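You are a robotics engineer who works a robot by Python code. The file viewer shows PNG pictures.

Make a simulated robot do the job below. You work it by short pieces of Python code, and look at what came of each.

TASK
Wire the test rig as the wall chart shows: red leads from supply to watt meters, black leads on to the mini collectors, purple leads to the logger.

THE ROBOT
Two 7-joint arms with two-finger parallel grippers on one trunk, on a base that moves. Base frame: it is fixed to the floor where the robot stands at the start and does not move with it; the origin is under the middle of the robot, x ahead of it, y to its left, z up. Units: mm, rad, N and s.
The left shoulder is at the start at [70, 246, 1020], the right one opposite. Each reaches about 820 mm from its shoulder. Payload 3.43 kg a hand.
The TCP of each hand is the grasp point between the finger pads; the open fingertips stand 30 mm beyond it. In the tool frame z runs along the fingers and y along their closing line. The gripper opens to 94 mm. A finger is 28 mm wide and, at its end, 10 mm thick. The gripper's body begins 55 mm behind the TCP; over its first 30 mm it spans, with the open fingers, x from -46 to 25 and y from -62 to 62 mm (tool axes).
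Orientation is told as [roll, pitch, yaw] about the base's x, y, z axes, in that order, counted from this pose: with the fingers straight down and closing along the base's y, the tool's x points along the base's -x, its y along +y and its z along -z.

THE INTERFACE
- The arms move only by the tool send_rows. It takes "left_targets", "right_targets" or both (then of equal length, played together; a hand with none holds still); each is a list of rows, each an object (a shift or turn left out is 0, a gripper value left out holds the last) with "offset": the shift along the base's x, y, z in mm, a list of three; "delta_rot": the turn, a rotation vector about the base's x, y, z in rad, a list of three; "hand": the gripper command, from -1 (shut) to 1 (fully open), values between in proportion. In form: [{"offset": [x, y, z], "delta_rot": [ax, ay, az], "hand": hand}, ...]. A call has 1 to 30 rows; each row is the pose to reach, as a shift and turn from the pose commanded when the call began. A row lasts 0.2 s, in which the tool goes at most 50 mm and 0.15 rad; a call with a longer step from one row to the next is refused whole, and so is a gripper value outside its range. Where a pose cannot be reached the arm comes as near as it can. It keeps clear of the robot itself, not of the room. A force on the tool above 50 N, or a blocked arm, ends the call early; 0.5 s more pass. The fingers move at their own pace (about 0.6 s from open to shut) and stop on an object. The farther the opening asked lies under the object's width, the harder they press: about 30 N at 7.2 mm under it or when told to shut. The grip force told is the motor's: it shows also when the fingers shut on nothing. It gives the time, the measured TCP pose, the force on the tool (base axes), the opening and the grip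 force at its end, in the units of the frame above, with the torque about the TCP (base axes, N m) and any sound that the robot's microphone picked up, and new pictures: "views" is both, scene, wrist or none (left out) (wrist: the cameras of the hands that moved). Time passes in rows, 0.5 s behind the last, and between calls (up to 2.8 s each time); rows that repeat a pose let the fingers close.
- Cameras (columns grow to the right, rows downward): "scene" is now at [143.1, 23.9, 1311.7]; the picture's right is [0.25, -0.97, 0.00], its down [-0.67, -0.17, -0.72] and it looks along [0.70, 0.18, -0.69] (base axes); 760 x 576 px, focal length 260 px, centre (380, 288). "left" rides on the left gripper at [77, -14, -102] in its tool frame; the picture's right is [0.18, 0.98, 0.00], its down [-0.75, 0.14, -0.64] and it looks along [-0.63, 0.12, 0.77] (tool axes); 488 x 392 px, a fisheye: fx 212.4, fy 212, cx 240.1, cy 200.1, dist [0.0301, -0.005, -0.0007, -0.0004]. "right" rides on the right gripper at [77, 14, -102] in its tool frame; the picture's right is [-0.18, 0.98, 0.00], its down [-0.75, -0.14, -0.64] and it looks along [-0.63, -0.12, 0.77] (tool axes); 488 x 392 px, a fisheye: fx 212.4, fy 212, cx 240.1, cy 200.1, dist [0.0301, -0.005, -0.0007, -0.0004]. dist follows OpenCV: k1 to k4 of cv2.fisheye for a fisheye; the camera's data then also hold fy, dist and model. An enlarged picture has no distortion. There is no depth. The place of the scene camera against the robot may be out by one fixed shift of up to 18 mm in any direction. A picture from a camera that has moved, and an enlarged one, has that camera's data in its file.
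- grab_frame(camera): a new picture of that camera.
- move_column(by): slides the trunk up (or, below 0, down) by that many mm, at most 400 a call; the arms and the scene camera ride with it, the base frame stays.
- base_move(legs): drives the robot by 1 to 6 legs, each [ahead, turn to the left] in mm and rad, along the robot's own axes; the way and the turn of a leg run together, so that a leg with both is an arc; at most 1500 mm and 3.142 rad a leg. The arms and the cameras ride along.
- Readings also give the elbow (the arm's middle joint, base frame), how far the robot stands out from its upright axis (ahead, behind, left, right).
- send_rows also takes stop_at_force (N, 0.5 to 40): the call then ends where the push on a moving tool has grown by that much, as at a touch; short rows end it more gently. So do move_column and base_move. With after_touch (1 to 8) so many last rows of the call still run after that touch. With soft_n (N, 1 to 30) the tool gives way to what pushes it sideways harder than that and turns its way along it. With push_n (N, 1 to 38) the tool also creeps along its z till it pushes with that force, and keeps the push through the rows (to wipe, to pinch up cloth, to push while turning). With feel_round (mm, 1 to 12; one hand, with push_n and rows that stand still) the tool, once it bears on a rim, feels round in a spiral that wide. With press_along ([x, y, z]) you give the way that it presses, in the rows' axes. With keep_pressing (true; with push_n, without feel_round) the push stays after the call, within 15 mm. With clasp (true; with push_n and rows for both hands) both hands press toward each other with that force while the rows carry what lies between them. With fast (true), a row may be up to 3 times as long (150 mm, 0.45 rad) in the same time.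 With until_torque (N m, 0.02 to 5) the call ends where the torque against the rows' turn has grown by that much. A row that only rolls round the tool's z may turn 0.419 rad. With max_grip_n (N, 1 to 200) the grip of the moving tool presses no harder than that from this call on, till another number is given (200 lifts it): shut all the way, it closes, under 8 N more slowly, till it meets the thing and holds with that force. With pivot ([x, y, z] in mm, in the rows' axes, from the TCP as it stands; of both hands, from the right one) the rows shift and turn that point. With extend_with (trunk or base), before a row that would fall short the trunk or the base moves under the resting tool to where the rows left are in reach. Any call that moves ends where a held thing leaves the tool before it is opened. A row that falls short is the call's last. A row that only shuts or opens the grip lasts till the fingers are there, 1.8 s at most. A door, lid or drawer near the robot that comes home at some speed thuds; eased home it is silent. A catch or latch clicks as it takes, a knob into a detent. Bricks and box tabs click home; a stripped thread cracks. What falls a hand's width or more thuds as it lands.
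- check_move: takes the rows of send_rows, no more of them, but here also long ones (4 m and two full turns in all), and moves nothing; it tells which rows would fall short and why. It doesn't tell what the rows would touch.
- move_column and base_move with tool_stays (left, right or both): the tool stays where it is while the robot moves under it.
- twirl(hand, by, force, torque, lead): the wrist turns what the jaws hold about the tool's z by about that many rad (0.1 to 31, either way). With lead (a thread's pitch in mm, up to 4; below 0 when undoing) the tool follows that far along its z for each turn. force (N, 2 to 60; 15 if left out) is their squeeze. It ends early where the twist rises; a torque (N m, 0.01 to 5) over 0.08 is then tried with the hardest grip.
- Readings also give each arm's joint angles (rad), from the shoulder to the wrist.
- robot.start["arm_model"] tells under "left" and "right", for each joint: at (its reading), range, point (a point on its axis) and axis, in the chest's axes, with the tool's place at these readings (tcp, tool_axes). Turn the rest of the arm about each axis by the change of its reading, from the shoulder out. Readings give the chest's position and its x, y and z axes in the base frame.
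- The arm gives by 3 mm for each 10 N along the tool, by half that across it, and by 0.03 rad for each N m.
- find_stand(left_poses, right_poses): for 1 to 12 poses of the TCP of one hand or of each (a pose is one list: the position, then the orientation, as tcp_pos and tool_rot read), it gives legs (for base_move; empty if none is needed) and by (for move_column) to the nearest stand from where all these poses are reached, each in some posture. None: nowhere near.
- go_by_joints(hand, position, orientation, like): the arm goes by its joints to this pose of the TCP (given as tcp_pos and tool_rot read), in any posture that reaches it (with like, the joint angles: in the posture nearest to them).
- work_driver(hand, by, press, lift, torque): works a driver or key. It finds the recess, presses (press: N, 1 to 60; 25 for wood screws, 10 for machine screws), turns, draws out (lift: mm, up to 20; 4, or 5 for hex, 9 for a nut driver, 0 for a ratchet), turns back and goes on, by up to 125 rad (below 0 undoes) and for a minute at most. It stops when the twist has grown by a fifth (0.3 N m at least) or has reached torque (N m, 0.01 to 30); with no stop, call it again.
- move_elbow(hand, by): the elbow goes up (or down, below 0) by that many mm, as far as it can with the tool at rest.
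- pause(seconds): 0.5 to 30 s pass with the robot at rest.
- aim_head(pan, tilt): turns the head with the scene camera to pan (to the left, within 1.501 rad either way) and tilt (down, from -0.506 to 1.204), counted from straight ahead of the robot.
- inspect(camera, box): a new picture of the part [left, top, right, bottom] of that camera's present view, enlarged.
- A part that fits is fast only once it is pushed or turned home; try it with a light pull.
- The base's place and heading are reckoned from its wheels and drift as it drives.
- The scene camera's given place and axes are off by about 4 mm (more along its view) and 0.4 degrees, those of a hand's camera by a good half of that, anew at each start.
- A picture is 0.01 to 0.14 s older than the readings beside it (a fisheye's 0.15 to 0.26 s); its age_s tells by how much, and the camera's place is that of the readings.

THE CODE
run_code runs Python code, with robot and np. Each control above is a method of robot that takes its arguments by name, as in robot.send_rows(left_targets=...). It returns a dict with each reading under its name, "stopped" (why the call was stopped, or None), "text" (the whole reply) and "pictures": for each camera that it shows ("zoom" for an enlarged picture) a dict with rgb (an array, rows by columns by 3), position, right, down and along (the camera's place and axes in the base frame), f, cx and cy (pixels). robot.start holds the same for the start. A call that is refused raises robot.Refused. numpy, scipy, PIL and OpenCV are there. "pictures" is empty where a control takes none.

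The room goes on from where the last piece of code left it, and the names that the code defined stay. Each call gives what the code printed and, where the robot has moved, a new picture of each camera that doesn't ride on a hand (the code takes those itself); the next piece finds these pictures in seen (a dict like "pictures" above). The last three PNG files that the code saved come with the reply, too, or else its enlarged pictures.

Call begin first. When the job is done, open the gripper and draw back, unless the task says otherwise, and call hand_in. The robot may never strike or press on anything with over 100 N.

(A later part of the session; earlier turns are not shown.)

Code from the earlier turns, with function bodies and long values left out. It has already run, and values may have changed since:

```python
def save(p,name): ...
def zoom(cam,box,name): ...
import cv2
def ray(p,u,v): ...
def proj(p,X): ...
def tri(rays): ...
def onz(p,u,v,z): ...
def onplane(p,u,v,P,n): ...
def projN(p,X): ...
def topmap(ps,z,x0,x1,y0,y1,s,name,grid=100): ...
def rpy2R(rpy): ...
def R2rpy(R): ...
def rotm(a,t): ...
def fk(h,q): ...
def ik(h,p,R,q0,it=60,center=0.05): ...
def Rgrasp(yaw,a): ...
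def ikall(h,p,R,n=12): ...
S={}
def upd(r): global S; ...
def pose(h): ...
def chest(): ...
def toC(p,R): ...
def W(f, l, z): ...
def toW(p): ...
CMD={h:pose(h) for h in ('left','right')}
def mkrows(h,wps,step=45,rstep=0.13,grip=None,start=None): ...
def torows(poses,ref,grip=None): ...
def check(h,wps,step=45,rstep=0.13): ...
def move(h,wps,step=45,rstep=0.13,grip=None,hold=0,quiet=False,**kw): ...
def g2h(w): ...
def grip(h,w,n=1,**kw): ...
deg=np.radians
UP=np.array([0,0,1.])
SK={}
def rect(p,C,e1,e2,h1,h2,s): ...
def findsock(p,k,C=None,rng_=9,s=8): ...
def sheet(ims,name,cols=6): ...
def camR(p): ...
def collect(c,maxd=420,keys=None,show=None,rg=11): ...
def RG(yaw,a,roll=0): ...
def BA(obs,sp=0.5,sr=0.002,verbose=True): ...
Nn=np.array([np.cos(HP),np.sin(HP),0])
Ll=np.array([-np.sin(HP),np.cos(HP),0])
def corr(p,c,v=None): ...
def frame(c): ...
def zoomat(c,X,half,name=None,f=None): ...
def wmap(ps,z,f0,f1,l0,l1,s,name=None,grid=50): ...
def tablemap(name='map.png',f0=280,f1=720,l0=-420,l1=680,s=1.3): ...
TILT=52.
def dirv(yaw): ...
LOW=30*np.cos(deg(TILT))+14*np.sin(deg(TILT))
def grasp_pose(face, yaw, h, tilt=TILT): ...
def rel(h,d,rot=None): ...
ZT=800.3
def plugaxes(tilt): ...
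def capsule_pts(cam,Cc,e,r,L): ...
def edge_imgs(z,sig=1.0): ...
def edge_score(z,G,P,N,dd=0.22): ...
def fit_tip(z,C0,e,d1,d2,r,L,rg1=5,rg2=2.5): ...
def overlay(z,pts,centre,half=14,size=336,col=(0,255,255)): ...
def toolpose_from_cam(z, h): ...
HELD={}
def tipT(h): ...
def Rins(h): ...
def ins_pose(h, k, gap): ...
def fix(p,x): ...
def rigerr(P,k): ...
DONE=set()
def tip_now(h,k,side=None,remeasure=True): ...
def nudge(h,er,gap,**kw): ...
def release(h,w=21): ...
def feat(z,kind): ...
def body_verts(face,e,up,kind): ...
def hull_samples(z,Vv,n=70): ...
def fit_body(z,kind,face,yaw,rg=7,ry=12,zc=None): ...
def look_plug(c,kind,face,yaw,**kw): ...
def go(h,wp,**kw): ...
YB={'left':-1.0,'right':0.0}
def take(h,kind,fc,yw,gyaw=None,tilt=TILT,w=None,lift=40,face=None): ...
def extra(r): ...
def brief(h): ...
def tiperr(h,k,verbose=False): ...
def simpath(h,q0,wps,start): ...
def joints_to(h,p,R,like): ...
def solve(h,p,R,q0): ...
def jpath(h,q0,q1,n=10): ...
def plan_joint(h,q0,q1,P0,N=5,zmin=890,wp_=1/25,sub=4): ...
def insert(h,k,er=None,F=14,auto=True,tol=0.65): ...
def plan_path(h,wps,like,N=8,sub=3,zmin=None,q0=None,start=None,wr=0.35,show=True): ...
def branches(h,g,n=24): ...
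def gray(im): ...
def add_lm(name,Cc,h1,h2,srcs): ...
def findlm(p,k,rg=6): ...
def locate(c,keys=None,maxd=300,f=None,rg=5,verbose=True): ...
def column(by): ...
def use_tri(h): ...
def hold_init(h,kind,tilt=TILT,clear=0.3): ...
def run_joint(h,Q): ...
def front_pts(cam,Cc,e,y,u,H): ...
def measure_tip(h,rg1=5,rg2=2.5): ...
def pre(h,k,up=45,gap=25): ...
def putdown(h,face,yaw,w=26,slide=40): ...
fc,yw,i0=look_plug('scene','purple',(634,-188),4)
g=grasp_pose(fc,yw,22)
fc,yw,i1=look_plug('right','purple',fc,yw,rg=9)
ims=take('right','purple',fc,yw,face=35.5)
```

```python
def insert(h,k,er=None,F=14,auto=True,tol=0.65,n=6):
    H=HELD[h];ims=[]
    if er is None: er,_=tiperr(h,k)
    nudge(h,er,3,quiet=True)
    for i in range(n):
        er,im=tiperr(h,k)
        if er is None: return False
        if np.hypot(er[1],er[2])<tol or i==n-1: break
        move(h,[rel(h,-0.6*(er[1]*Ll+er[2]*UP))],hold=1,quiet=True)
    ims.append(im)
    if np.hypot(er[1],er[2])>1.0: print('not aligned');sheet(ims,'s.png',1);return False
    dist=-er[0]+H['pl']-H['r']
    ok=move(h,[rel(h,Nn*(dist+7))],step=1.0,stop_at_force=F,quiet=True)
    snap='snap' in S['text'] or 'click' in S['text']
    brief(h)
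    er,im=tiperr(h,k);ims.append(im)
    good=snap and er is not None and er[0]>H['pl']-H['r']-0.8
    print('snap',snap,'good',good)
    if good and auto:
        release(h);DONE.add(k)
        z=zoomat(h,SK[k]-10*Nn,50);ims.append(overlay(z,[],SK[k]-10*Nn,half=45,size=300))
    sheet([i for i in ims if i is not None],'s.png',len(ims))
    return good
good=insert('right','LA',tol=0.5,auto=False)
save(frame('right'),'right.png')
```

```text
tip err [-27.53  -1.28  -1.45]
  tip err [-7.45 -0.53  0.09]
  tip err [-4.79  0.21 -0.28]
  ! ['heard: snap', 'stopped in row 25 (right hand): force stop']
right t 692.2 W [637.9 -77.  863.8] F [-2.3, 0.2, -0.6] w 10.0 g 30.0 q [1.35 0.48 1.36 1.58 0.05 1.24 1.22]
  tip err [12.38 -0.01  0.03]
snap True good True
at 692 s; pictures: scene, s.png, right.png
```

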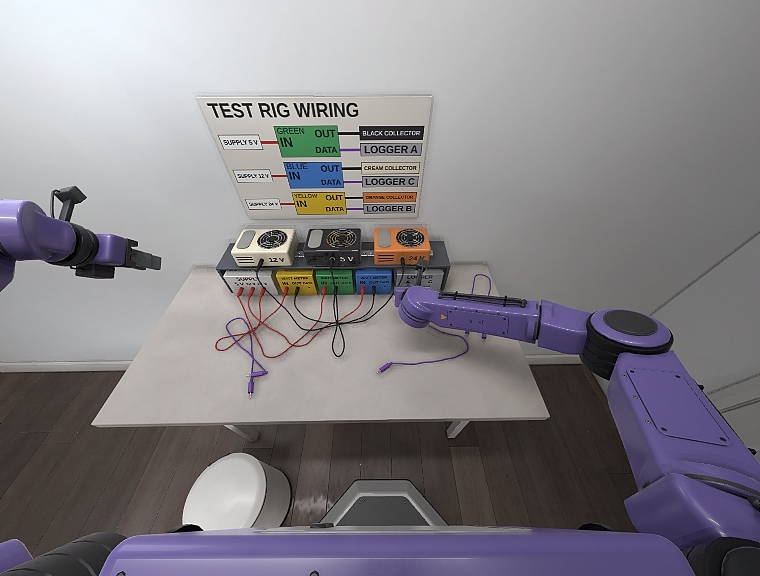

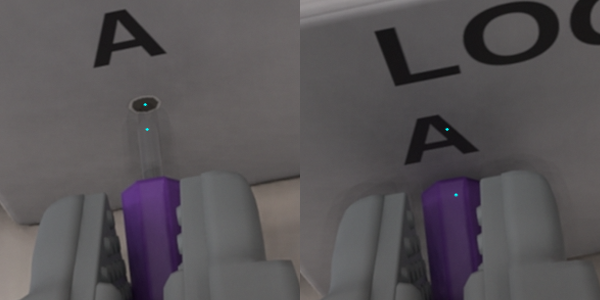

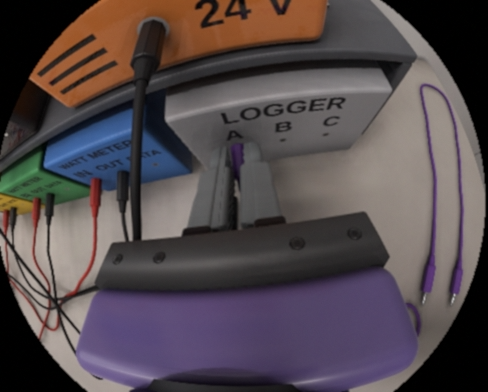

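```python
def release(h,w=21):
    grip(h,w)
    move(h,[rel(h,-9*Nn+11*UP),rel(h,-45*Nn+35*UP),rel(h,-95*Nn+55*UP)],step=12,quiet=True)
    brief(h)
release('right');DONE.add('LA')
zoomat('right',SK['LA']-20*Nn,50,'z.png')
move('right',[(W(520,-200,1000),RG(0,48)),(W(530,-450,1080),RG(0,35))],quiet=True)
ps=tablemap()
```

```text
right width 21.3 force 0.2 F [-0.6, 0.0, 0.5]
right t 695.6 W [543.6 -79.8 918.7] F [0.6, -0.1, -0.2] w 21.3 g 0.1 q [ 1.5   0.63  1.3   2.02 -0.02  1.55  1.23]
at 698 s; pictures: scene, z.png, map.png
```

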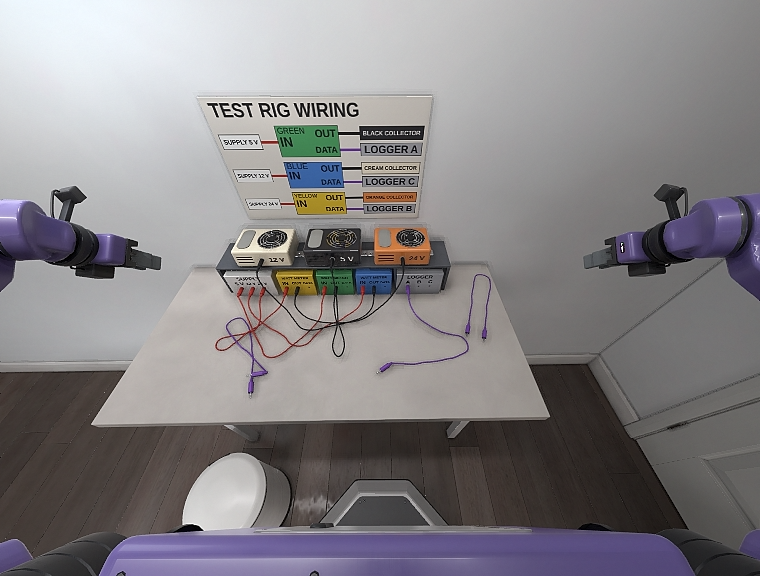

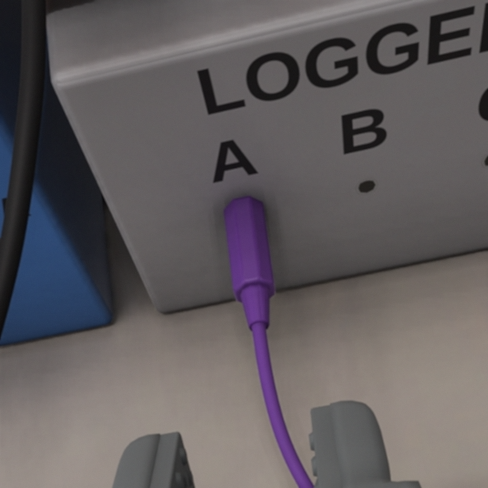

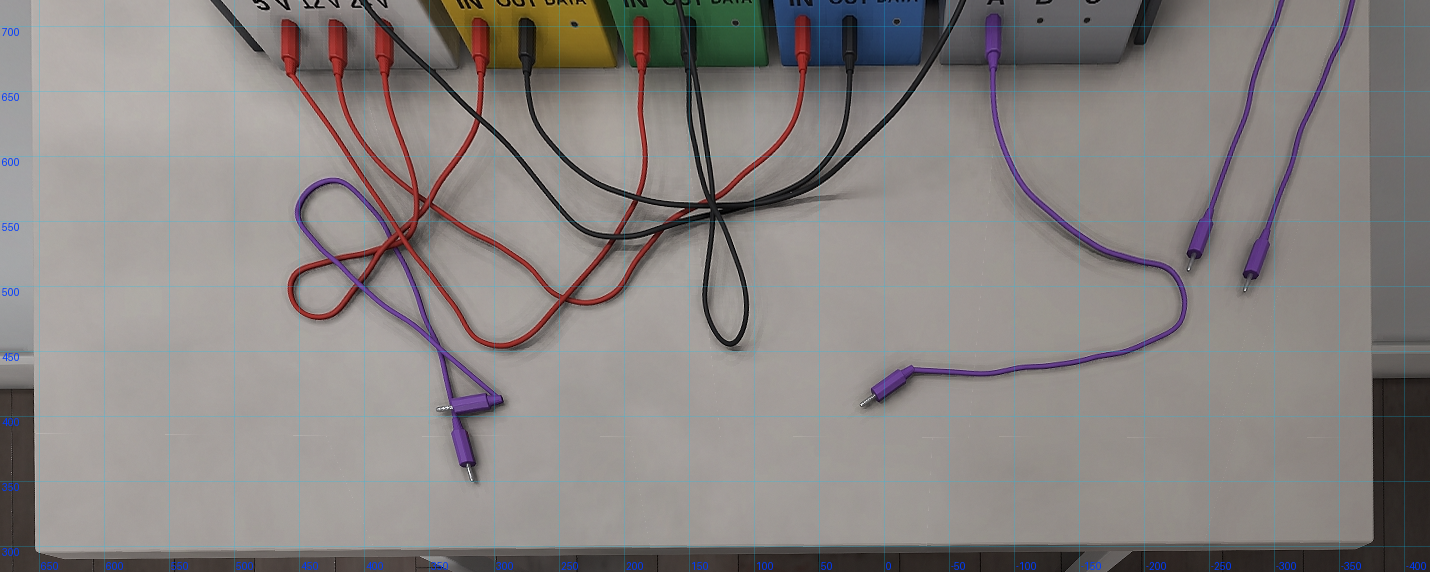

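```python
fc,yw,i0=look_plug('scene','purple',(415,8),127)
g=grasp_pose(fc,yw,22)
sq=branches('right',g)
Q,ok=plan_path('right',[(W(490,-220,1000),RG(55,45)),(g[0]+[0,0,80],g[1])],[1.8,0.45,0.7,1.3,0.2,-1.25,1.45],N=6,show=False)
if ok and run_joint('right',Q):
    go('right',[g],grip=g2h(26),hold=2,step=30)
    fc,yw,i1=look_plug('right','purple',fc,yw,rg=10)
    sheet([i0,i1],'s.png',2)
```

```text
plug face [415.88   6.94] yaw 125.3 score 0.53
right 0.97 [ 1.45  0.56  1.22  1.5  -0.29 -1.23  1.76] elbow [ 326. -378.  -42.]
right 0.94 [ 1.15  0.6   1.62  1.5   1.76  1.43 -1.96] elbow [ 303. -386. -103.]
right 0.69 [ 1.84  0.28  0.61  1.5   0.42 -1.11  1.26] elbow [ 349. -311.   52.]
right 0.62 [ 0.91  0.56  1.95  1.5  -0.72 -1.63  2.16] elbow [ 282. -377. -151.]
plan: end err 0.0 margin 0.84, max dev 13 mm 19 deg, lowest 932, max step 0.72
right t 707.9 W [436.5 -21.7 931.4] F [-0.2, 0.6, 0.6] w 21.3 g 0.0 q [ 1.97  0.41  0.74  1.61  0.29 -1.17  1.49]
right t 709.0 W [435.8 -21.4 852.8] F [-0.2, 1.0, -0.5] w 26.1 g 0.0 q [ 1.77  0.36  0.74  1.5   0.23 -1.1   1.38]
plug face [421.54   4.87] yaw 125.3 score 0.77
at 709 s; pictures: scene, s.png
```

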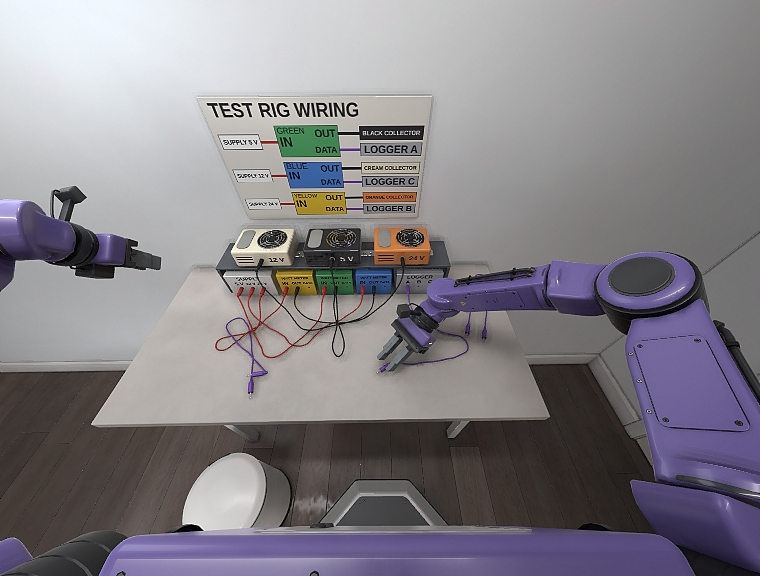

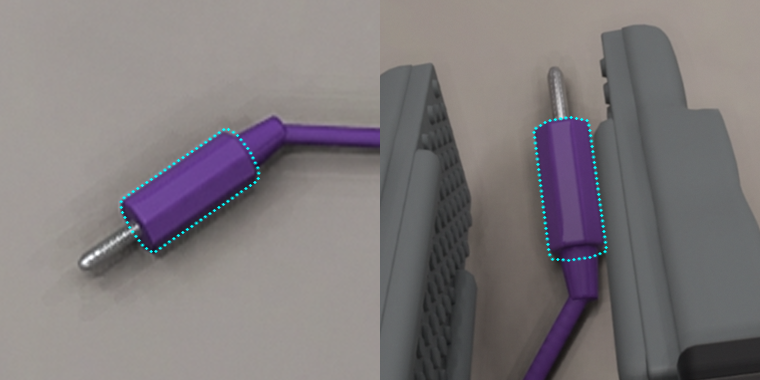

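```python
ims=take('right','purple',fc,yw,face=34.5)
if ims:
    sheet(ims,'s0.png',2)
    move('right',[rel('right',UP*35)],step=15,quiet=True)
    Q,ok=plan_path('right',[(W(465,20,915),RG(60,50)),(W(510,70,910),RG(0,TILT))],[1.45,0.1,1.3,1.7,0.0,1.7,1.3],N=7,show=False)
    if ok and run_joint('right',Q):
        p,R=ins_pose('right','Gdata',25)
        go('right',[(p-30*Nn-12*Ll+25*UP,R),(p-8*Ll+10*UP,R),(p,R)],step=12,rstep=0.1,hold=2)
        er=tip_now('right','Gdata');save(frame('right'),'right.png')
```

```text
! ['stopped in row 9 (right hand): force stop']
touch at z 830.0 (expected 829.8) F [0.0, -0.2, 0.6]
right width 10.1 force 29.8 F [-0.3, 0.5, 0.8]
tip s 48.98 y 1.03 hg -21.80 (moved 3.43 1.03) score 13.11
right t 715.9 W [442.  -25.4 868.6] F [0.2, -0.2, -0.2] w 10.1 g 29.8 q [ 1.81  0.37  0.73  1.5   0.26 -1.14  1.4 ]
tip s 48.98 y 0.97 hg -21.80 (moved -0.00 -0.06) score 15.98
plan: end err 0.0 margin 0.51, max dev 3 mm 1 deg, lowest 906, max step 0.45
right t 725.4 W [509.   70.3 913.4] F [0.3, 1.2, -0.4] w 10.1 g 29.7 q [1.57 0.1  1.24 1.76 0.06 1.74 1.35]
right t 728.3 W [594.3 107.4 862.9] F [0.5, -0.3, 0.2] w 10.1 g 29.9 q [ 1.38 -0.08  1.28  1.24  0.1   1.43  1.3 ]
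tip s 49.07 y 0.58 hg -21.80 (moved 0.09 -0.39) score 15.09
right fix [-0.56  0.09  0.1   1.61 -1.92 -3.14] n 16 median mrad 0.18 out []
own cam: tip centre err (n,l,z) [-27.19  -0.18  -1.3 ]
at 728 s; pictures: scene, s0.png, s.png, right.png
```

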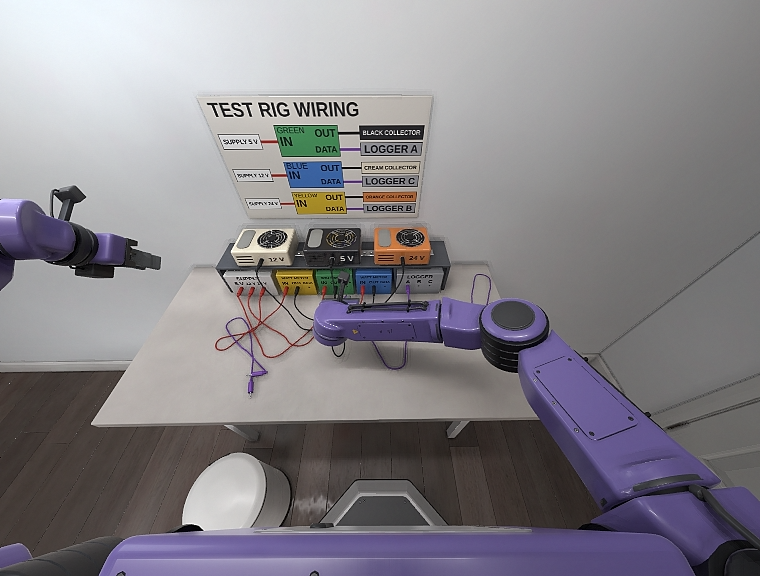

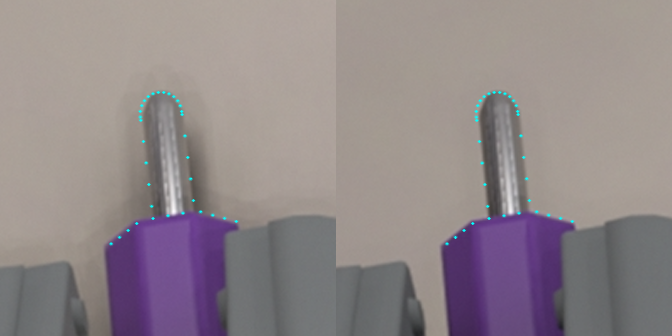

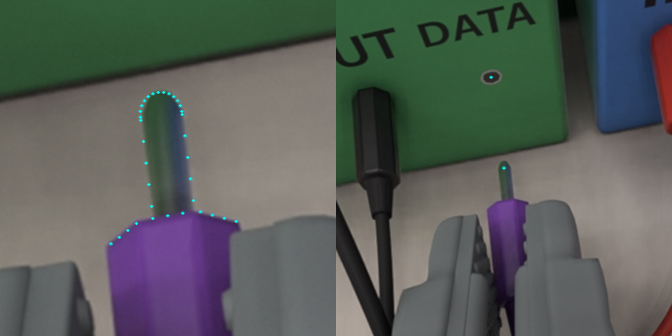

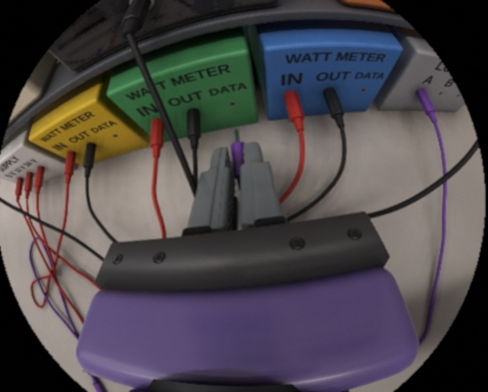

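```python
if insert('right','Gdata',tol=0.5):
    move('right',[(W(510,0,1000),RG(0,48)),(W(530,-450,1080),RG(0,35))],quiet=True)
    ps=tablemap(f1=820)
```

```text
tip err [-27.19  -0.18  -1.6 ]
  tip err [-6.75  0.61  0.25]
  tip err [-4.12  1.03  0.4 ]
  tip err [-4.06  0.41  0.21]
  ! ['heard: snap']
right t 735.4 W [634.5 109.1 865.5] F [-11.1, 0.5, -0.7] w 10.1 g 30.0 q [ 1.35 -0.13  1.33  1.03  0.17  1.3   1.22]
  tip err [12.36 -0.25  0.05]
snap True good True
right width 21.0 force 0.1 F [0.1, 0.0, 0.1]
right t 739.4 W [545.4 108.1 919.4] F [-0.7, 0.3, 1.1] w 21.0 g 0.1 q [ 1.54 -0.02  1.28  1.52  0.13  1.64  1.3 ]
at 743 s; pictures: scene, s.png, map.png
```

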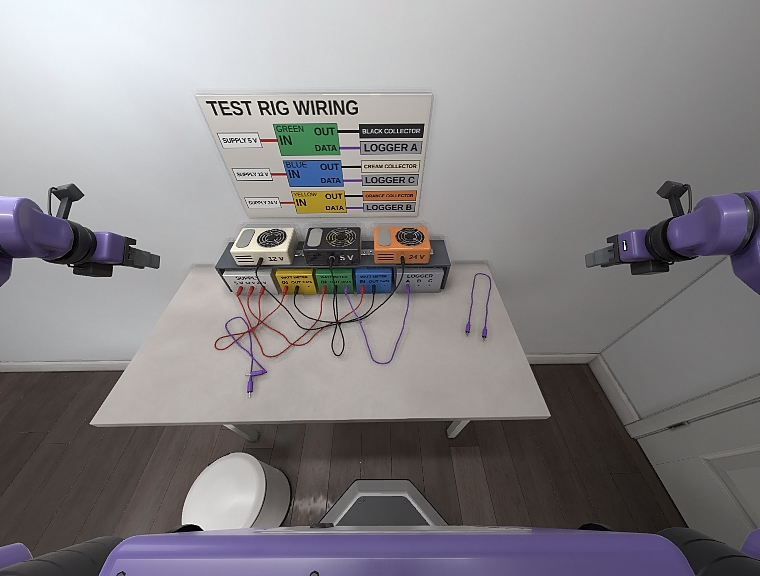

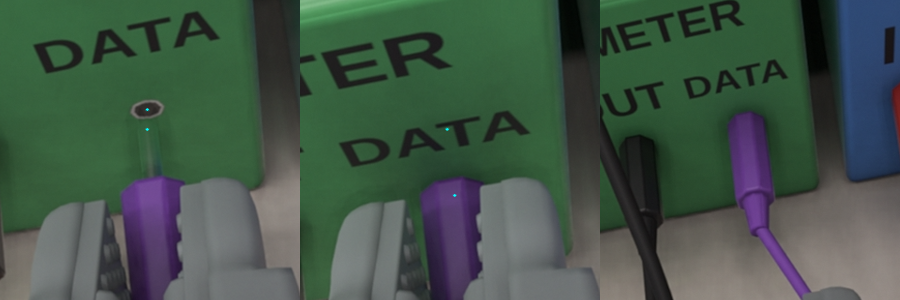

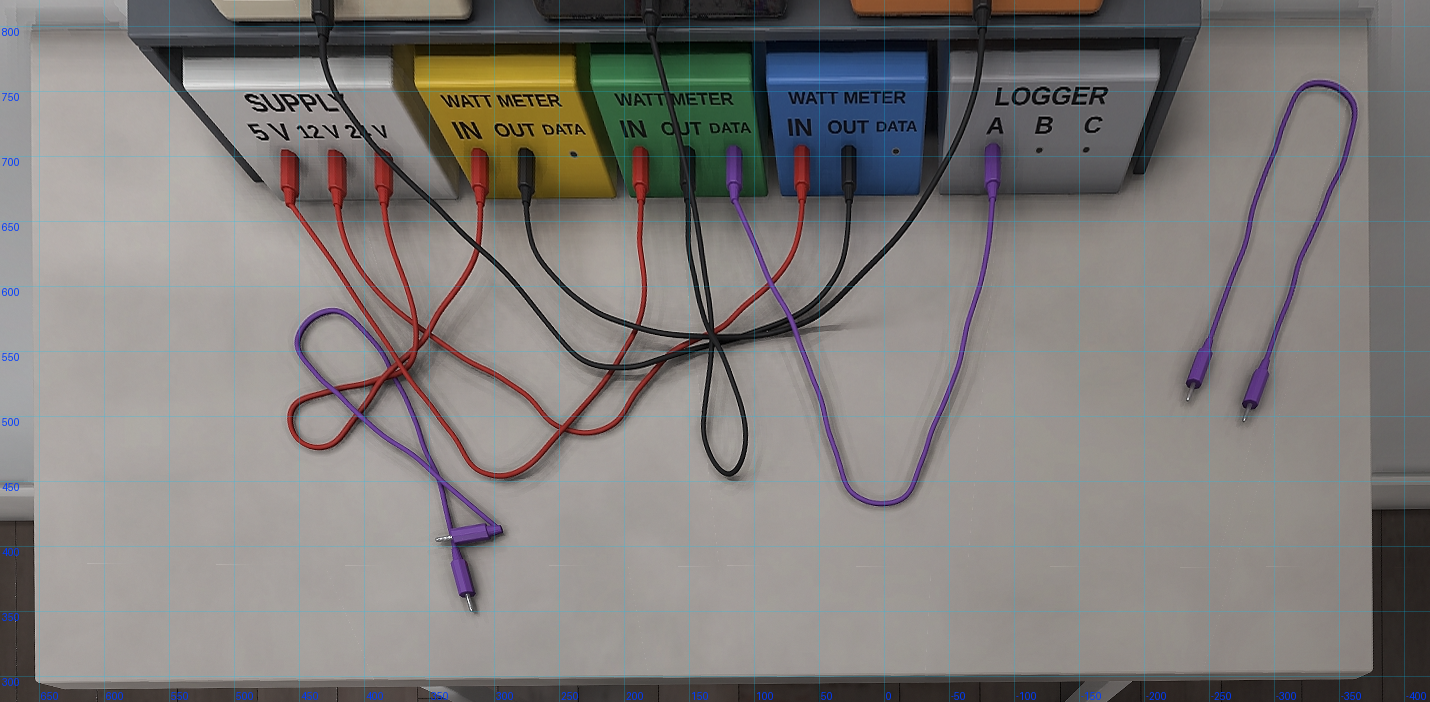

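```python
fc,yw,i0=look_plug('scene','purple',(406,333),100)
g=grasp_pose(fc+8*np.array([np.cos(deg(yw)),np.sin(deg(yw))]),yw,24)
sq=branches('left',g)
Q,ok=plan_path('left',[(W(470,400,1000),RG(50,45)),(g[0]+[0,0,80],g[1])],[2.0,0.5,0.7,1.8,0.7,2.3,2.1],N=6)
if ok and run_joint('left',Q):
    go('left',[g],grip=g2h(26),hold=2,step=30)
    fc,yw,i1=look_plug('left','purple',fc,yw,rg=10)
    sheet([i0,i1],'s.png',2)
```

```text
plug face [406.68 330.3 ] yaw 99.8 score 0.51
left 0.63 [ 1.95  0.41  0.57  1.89 -0.92 -1.94  0.51] elbow [331. 347.  79.]
left 0.63 [1.81 0.57 0.76 1.89 0.66 2.21 2.23] elbow [322. 386.  40.]
plan: end err 0.0 margin 0.51, max dev 3 mm 4 deg, lowest 934, max step 0.47
[[ 1.75  1.58  1.63  1.77  1.09  1.42 -0.19]
 [ 1.94  1.61  1.39  2.02  0.76  1.52  0.28]
 [ 2.1   1.56  1.13  2.19  0.45  1.7   0.71]
 [ 2.23  1.39  0.87  2.25  0.28  1.93  1.1 ]
 [ 2.28  1.08  0.7   2.23  0.36  2.09  1.51]
 [ 2.24  0.74  0.63  2.13  0.64  2.12  1.91]
 [ 2.18  0.47  0.59  2.    0.99  2.07  2.24]]
left t 750.9 W [412.2 300.6 939. ] F [0.8, 0.1, 0.1] w 20.9 g 0.0 q [2.17 0.48 0.6  2.   0.97 2.08 2.24]
left t 751.9 W [411.1 302.  853.7] F [0.8, 0.1, -0.8] w 25.8 g 0.1 q [1.92 0.44 0.61 1.88 0.91 1.99 2.37]
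plug face [408.4  325.64] yaw 102.0 score 0.65
at 752 s; pictures: scene, s.png
```

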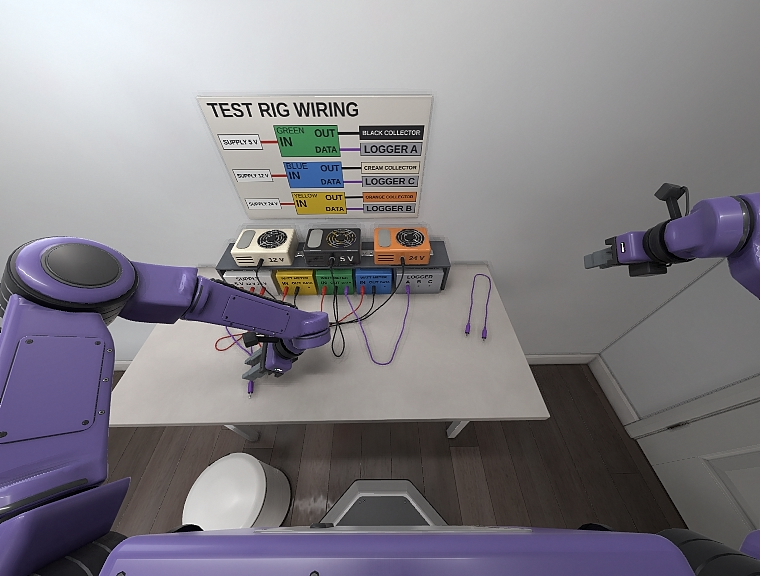

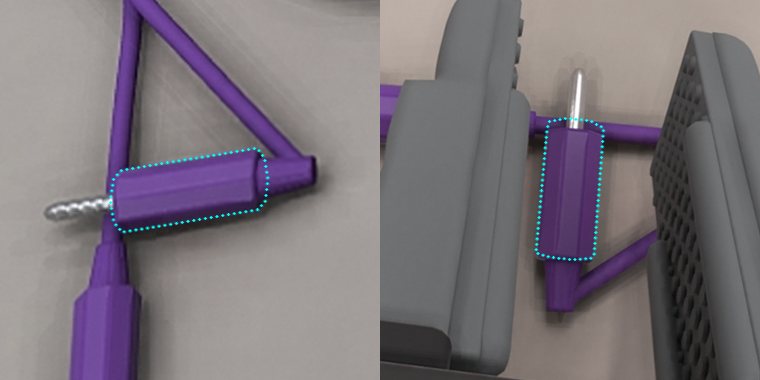

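```python
h='left'
f=frame(h);pm,Rm=toolpose_from_cam(f,h)
Rt=RG(yw,TILT);pt=W(fc[0],fc[1],ZT+LOW)-30*dirv(yw)-YB[h]*Rt[:,1]
d=pt-pm;p,R=CMD[h]
move(h,[(p+[d[0],d[1],0],Rt)],step=10,grip=g2h(21),hold=1,quiet=True)
move(h,[rel(h,UP*(d[2]+1.5))],step=1.5,stop_at_force=3)
z0=zoomat(h,W(fc[0],fc[1],806)-10*dirv(yw),55)
grip(h,0)
z1=zoomat(h,W(fc[0],fc[1],806)-10*dirv(yw),55)
move(h,[rel(h,UP*30)],step=6,hold=1)
z2=zoomat(h,W(fc[0],fc[1],836)-10*dirv(yw),55)
sheet([cv2.resize(z['rgb'],(340,340),interpolation=cv2.INTER_AREA) for z in (z0,z1,z2)],'s.png',3)
```

```text
left t 756.5 W [414.1 300.4 829.6] F [0.0, 0.1, 1.8] w 21.0 g 0.1 q [1.83 0.42 0.62 1.8  0.91 1.97 2.4 ]
left width 10.0 force 30.0 F [-0.6, 0.0, 1.2]
left t 758.7 W [414.1 300.1 859.4] F [-0.1, 0.2, 0.3] w 10.0 g 29.7 q [1.92 0.44 0.62 1.86 0.92 2.01 2.36]
at 759 s; pictures: scene, s.png
```

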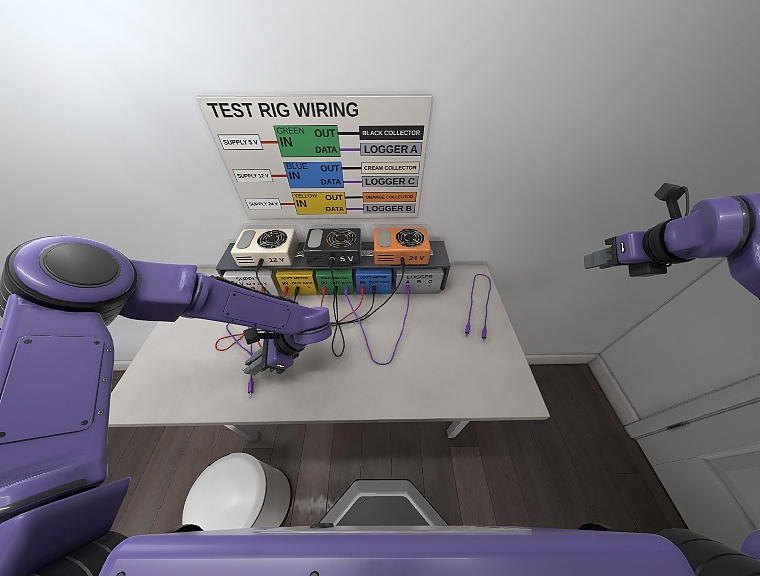

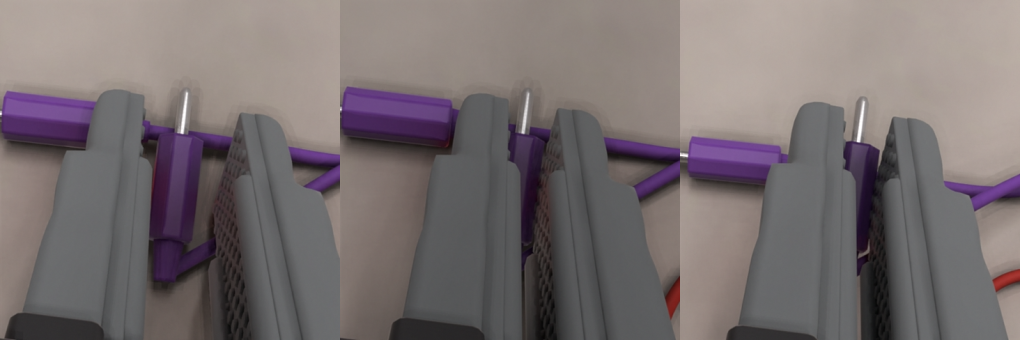

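```python
go('left',[(W(430,330,930),RG(90,TILT)),(W(490,480,1020),RG(50,45)),(W(510,560,1080),RG(30,42))],step=18,rstep=0.1)
column(80)
fs=frame('scene');zoomat('scene',W(490,420,820),55,'z1.png',fs)
go('left',[(W(500,570,1230),RG(30,42))],step=8,stop_at_force=2.5)
fs=frame('scene');zoomat('scene',W(490,420,820),55,'z.png',fs);
```

```text
left t 763.8 W [ 509.9  559.6 1078.8] F [-0.6, -0.3, 0.3] w 10.0 g 30.1 q [ 2.97  0.42 -0.52  1.88  2.3   0.24  0.47]
chest [125.3, 126.9, 1229.9] []
NOT MOVED: left hand would fall short: row 1, 2 (row 1: joint 1, 5 at its end (1 is at the shoulder); short by 5.0 mm and 0.0 rad; another posture of the arm reaches the last pose; with extend_with the robot looks for a place from which the rows are in reach)
at 767 s; pictures: scene, z1.png, z.png
```

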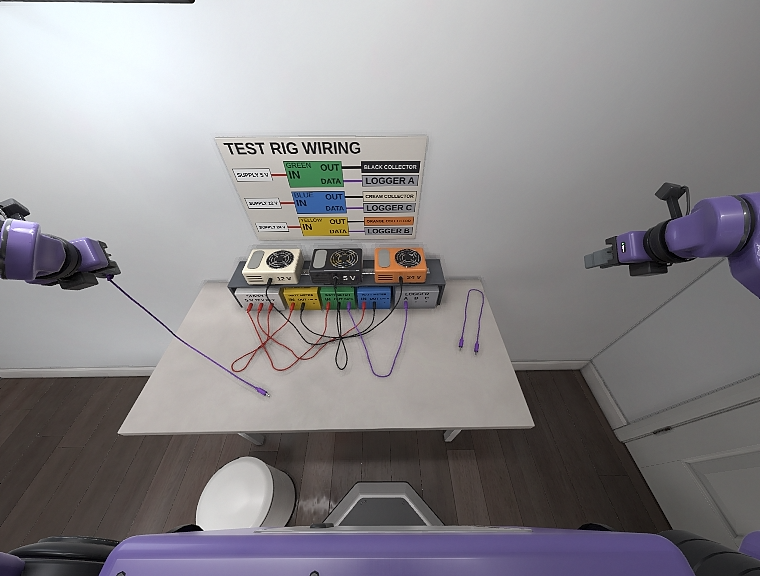

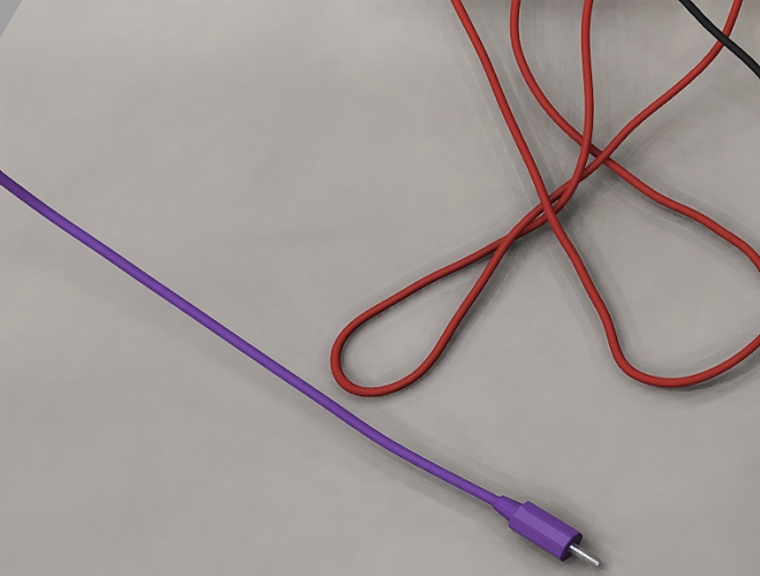

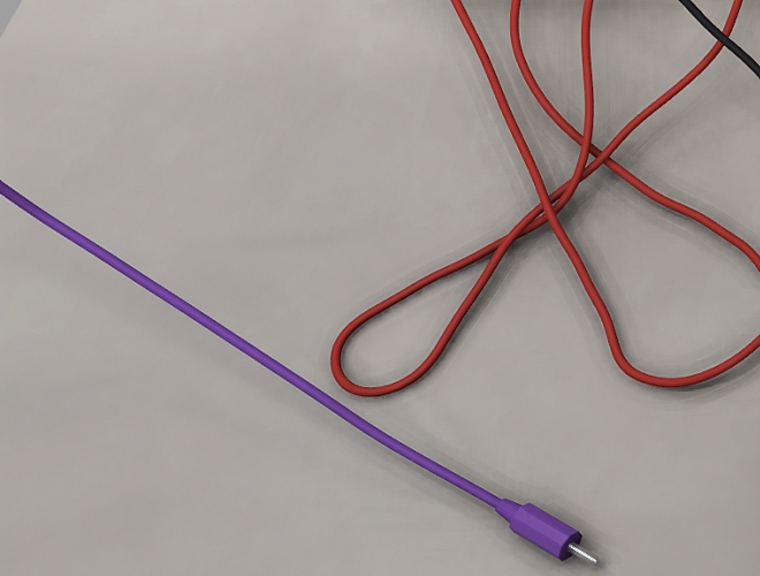

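```python
column(-80);brief('left')
Q,ok=plan_path('left',[(W(530,545,980),RG(25,48)),(W(540,540,900),RG(20,TILT))],[2.0,1.5,0.7,1.9,0.4,0.8,0.9],N=6)
if ok and run_joint('left',Q):
    putdown('left',(610,560),20,slide=30)
    fc,yw,i1=look_plug('left','purple',(604,558),20,rg=10,ry=21)
    sheet([i1],'s.png',1)
```

```text
chest [125.3, 126.7, 1151.7] []
left t 768.4 W [ 509.7  562.2 1081.5] F [0.7, -0.2, -0.3] w 10.0 g 29.7 q [ 2.96  0.42 -0.52  1.88  2.34  0.24  0.44]
plan: end err 0.0 margin 0.68, max dev 12 mm 15 deg, lowest 900, max step 0.78
[[ 2.96  0.42 -0.52  1.88  2.34  0.24  0.44]
 [ 2.73  0.2  -0.55  1.89  2.22  0.07  0.84]
 [ 2.72  0.33 -0.51  1.87  1.9   0.05  1.08]
 [ 2.72  0.54 -0.37  1.83  1.48  0.28  1.2 ]
 [ 2.72  0.92 -0.13  1.79  1.    0.73  1.13]
 [ 2.66  1.5   0.19  1.81  0.55  0.98  0.92]
 [ 1.88  1.61  0.89  1.83  0.37  0.69  1.03]]
left t 777.1 W [541.2 541.2 898.5] F [-0.4, 0.6, 0.2] w 10.0 g 30.5 q [1.98 1.61 0.78 1.82 0.37 0.68 1.03]
  ! ['stopped in row 9 (left hand): force stop']
left t 781.7 W [576.  547.9 829. ] F [0.0, 0.9, 1.4] w 10.0 g 29.9 q [1.75 1.33 0.77 1.57 0.17 0.51 1.54]
left width 25.8 force 0.1 F [0.1, 0.1, -0.9]
plug face [600.23 555.52] yaw 23.1 score 0.81
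at 783 s; pictures: scene, s.png
```

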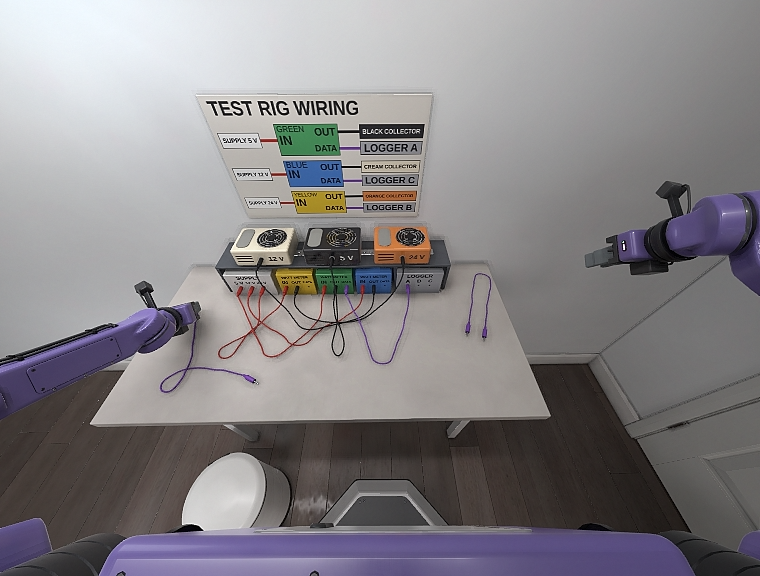

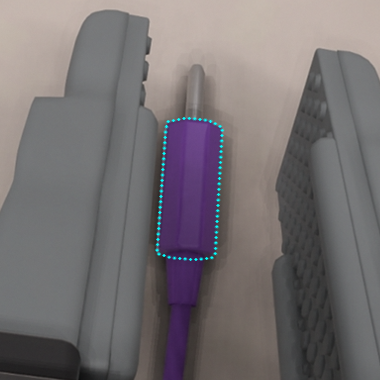

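```python
ims=take('left','purple',fc,yw)
if ims:
    sheet(ims,'s0.png',2)
    go('left',[(W(540,520,980),RG(10,TILT)),(W(510,300,1000),RG(0,TILT)),(W(520,225,960),RG(0,TILT))],step=20,rstep=0.1,quiet=True)
    go('left',pre('left','Ydata'),step=15,hold=2)
    er=tip_now('left','Ydata');save(frame('left'),'left.png')
```

```text
! ['stopped in row 7 (left hand): force stop']
touch at z 828.1 (expected 829.8) F [-1.1, -0.7, 0.2]
left width 9.9 force 30.1 F [-0.2, 0.8, 0.9]
tip s 47.84 y -0.80 hg -24.30 (moved -0.41 0.20) score 12.70
left t 790.3 W [555.  543.1 868.2] F [-0.4, -1.1, 1.0] w 9.9 g 29.7 q [1.92 1.48 0.75 1.74 0.26 0.69 1.28]
tip s 47.81 y -0.70 hg -24.30 (moved -0.03 0.10) score 17.60
left t 798.5 W [595.  224.  866.9] F [-0.2, 1.1, 0.3] w 9.9 g 30.2 q [1.69 0.9  0.96 1.92 0.08 1.01 1.46]
tip s 47.84 y -0.68 hg -24.30 (moved 0.03 0.02) score 15.72
left fix [-0.05 -0.45 -1.83  1.79  0.11  0.49] n 16 median mrad 0.33 out []
own cam: tip centre err (n,l,z) [-28.58  -0.28   4.04]
at 799 s; pictures: scene, s0.png, s.png, left.png
```

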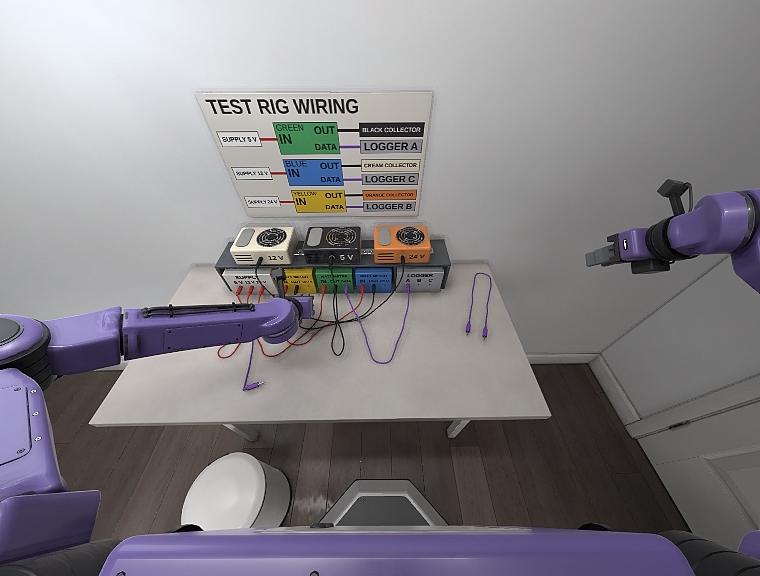

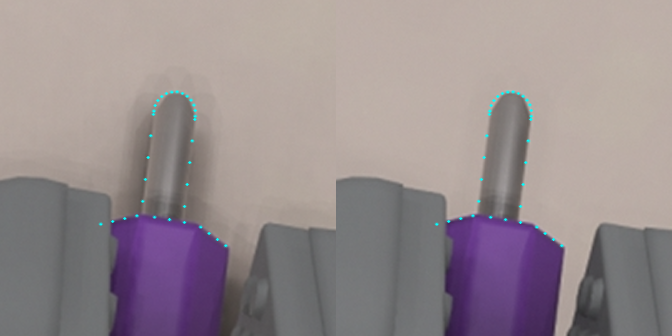

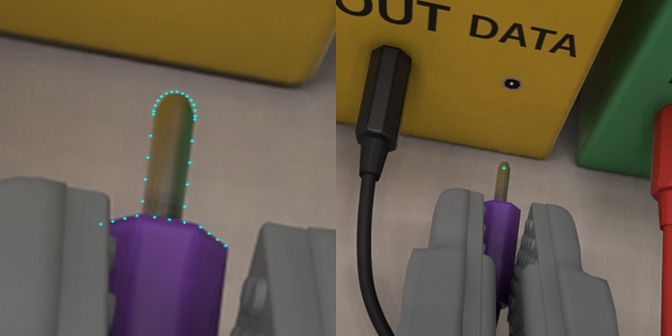

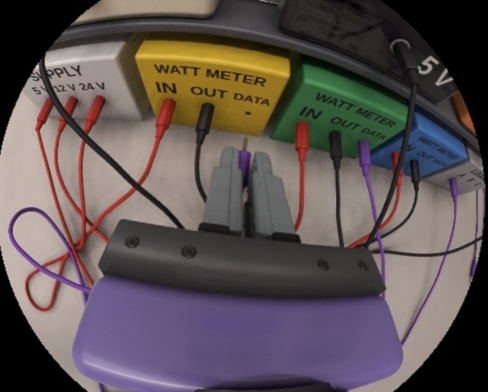

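```python
if insert('left','Ydata',tol=0.5):
    move('left',[(W(520,260,1020),RG(0,48)),(W(530,520,1100),RG(0,35))],quiet=True)
    ps=tablemap()
```

```text
tip err [-28.58  -0.28   3.74]
  tip err [-5.98 -0.38 -0.65]
  tip err [-4.21 -0.71 -0.49]
  tip err [-5.    0.46 -0.67]
  tip err [-4.73  0.41  0.21]
  ! ['heard: snap', 'stopped in row 24 (left hand): force stop']
left t 807.2 W [636.9 225.6 864.1] F [-3.4, 1.2, -0.2] w 9.9 g 30.1 q [1.66 0.8  0.98 1.74 0.18 0.91 1.44]
  tip err [12.56  0.13 -0.06]
snap True good True
left width 20.6 force 0.0 F [0.2, -0.4, 0.0]
left t 811.2 W [544.2 224.7 919.2] F [0.2, -0.4, -0.1] w 20.6 g 0.1 q [1.86 1.04 0.91 2.19 0.1  1.16 1.35]
at 814 s; pictures: scene, s.png, map.png
```

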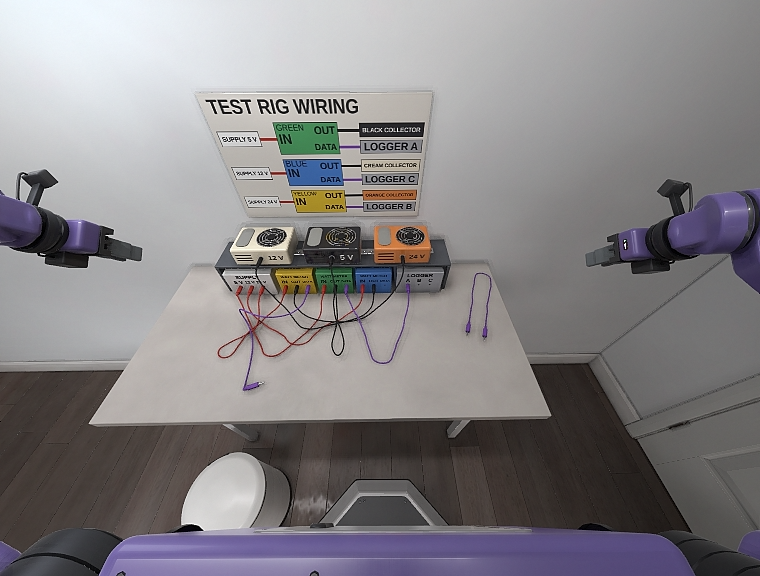

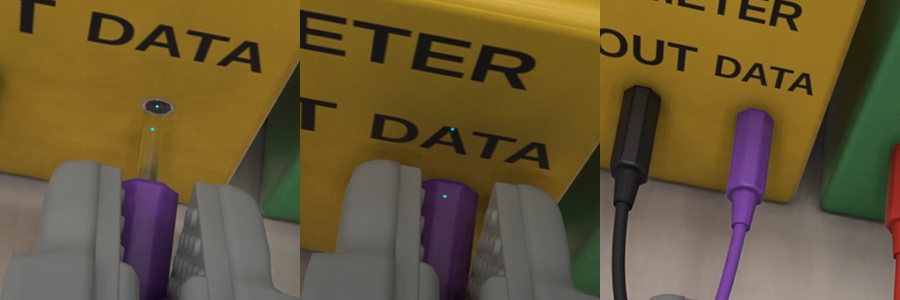

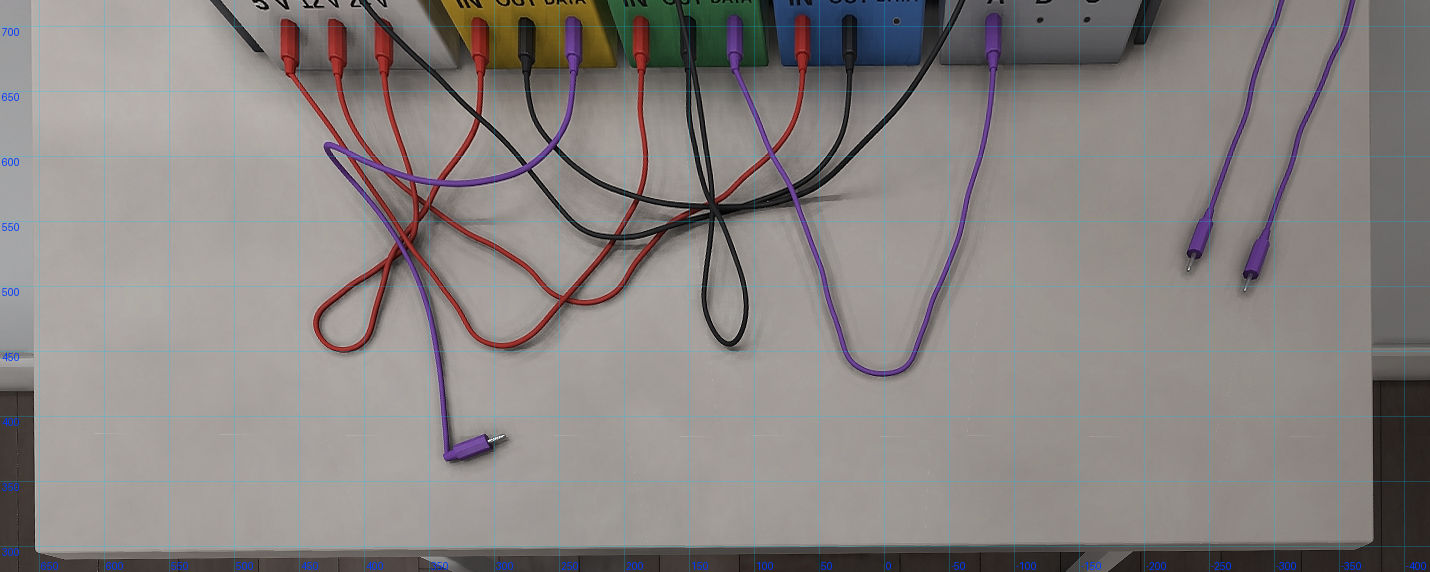

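```python
fc,yw,i0=look_plug('scene','purple',(381,304),-70)
g=grasp_pose(fc+6*np.array([np.cos(deg(yw)),np.sin(deg(yw))]),yw,24)
sq=branches('left',g)
wp=[(W(450,440,1010),RG(-35,48)),(g[0]+[0,0,90],g[1])]
print(check('left',wp+[g]))
Q,ok=plan_path('left',wp,[2.3,1.3,0.5,2.0,1.5,0.7,-0.3],N=5)
```

```text
plug face [380.01 303.83] yaw -69.9 score 0.56
left 0.47 [ 1.73  1.83  0.9   2.05 -0.56 -0.94  1.83] elbow [ 22. 532. -26.]
left 0.47 [ 0.68  1.77  1.81  2.05 -0.27 -0.8   1.54] elbow [ 56. 536.  28.]
left 0.47 [ 1.76  1.84  0.88  2.05  2.06  0.95 -1.8 ] elbow [ 20. 532. -29.]
left 0.47 [ 2.21  0.33 -0.57  2.05  1.72 -1.44  0.5 ] elbow [301. 354. 140.]
left 0.42 [ 1.97  0.01 -0.72  2.05 -2.16  1.89  2.58] elbow [345. 270.  92.]
every row is in reach
plan: end err 0.0 margin 0.34, max dev 3 mm 2 deg, lowest 944, max step 0.28
[[ 2.41  1.56  1.03  1.69  1.1   1.5  -0.3 ]
 [ 2.37  1.77  1.06  1.87  1.23  1.4  -0.53]
 [ 2.3   1.93  1.05  1.98  1.38  1.31 -0.8 ]
 [ 2.23  2.03  1.03  2.07  1.54  1.28 -1.08]
 [ 2.13  2.05  1.01  2.13  1.67  1.29 -1.34]
 [ 2.02  2.01  0.97  2.17  1.79  1.29 -1.59]]
at 814 s; pictures: scene, 2560_zoom.png
```

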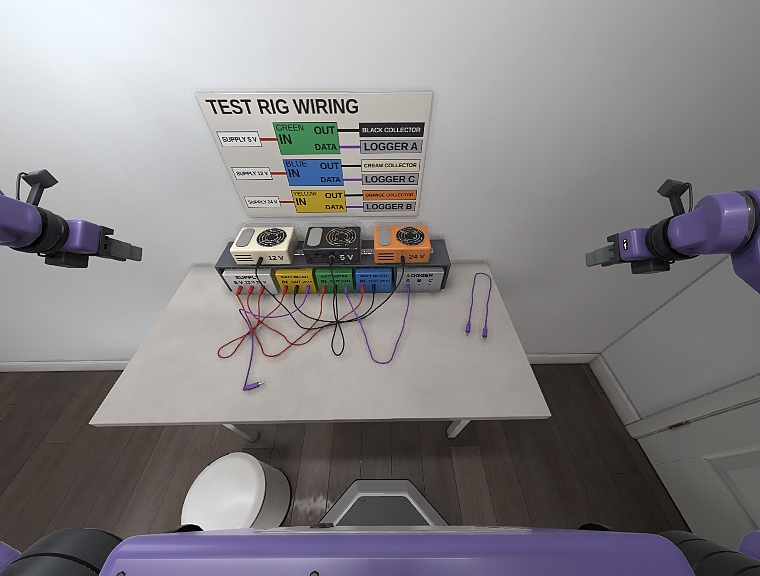

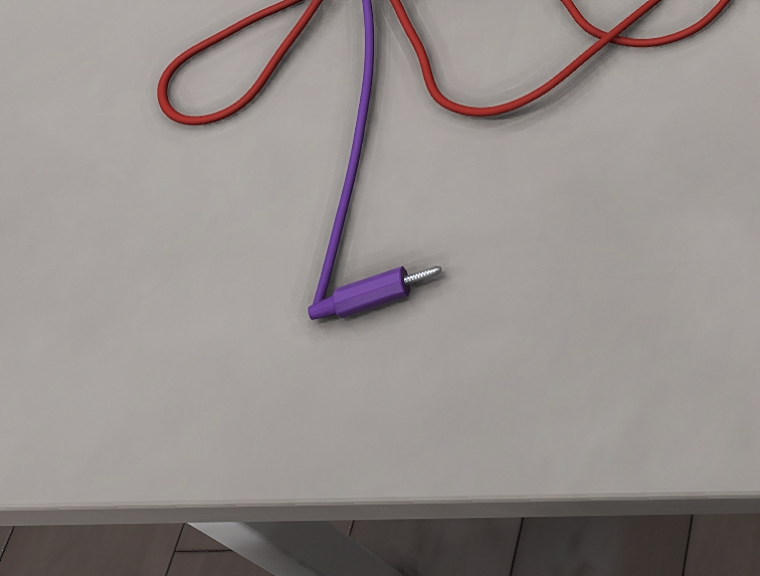

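```python
def rough_take(h,fc,yw,face=30,w=22,lift=30):
    f=frame(h);pm,Rm=toolpose_from_cam(f,h)
    Rt=RG(yw,TILT);pt=W(fc[0],fc[1],ZT+LOW)-face*dirv(yw)-YB[h]*Rt[:,1]
    d=pt-pm;p,R=CMD[h]
    move(h,[(p+[d[0],d[1],0],Rt)],step=10,grip=g2h(w),hold=1,quiet=True)
    move(h,[rel(h,UP*(d[2]+1.0))],step=1.5,stop_at_force=3)
    z0=zoomat(h,W(fc[0],fc[1],806)-10*dirv(yw),55)
    grip(h,0)
    move(h,[rel(h,UP*lift)],step=6,hold=1)
    z2=zoomat(h,W(fc[0],fc[1],806+lift)-10*dirv(yw),55)
    return [cv2.resize(z['rgb'],(340,340),interpolation=cv2.INTER_AREA) for z in (z0,z2)]
if ok and run_joint('left',Q):
    go('left',[g],grip=g2h(26),hold=2,step=30)
    fc,yw,i1=look_plug('left','purple',fc,yw,rg=10)
    sheet([i1]+rough_take('left',fc,yw),'s.png',3)
```

```text
left t 819.4 W [370.7 331.2 943.8] F [0.3, -0.3, -0.2] w 20.6 g 0.0 q [ 2.06  2.02  0.94  2.17  1.76  1.31 -1.58]
left t 820.6 W [371.1 332.3 854.1] F [0.0, -0.1, -0.5] w 25.7 g 0.0 q [ 2.08  1.94  0.64  2.04  1.86  1.08 -1.74]
plug face [382.12 305.53] yaw -69.3 score 0.75
left t 825.0 W [370.7 332.  830. ] F [-0.1, -0.3, -0.3] w 21.7 g 0.0 q [ 2.13  1.92  0.53  2.    1.9   1.01 -1.78]
left width 10.0 force 29.3 F [0.7, -0.3, -0.3]
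left t 827.0 W [370.1 331.8 859.1] F [0.3, -0.3, 0.4] w 10.0 g 29.4 q [ 2.07  1.96  0.66  2.06  1.85  1.08 -1.72]
at 827 s; pictures: scene, s.png
```

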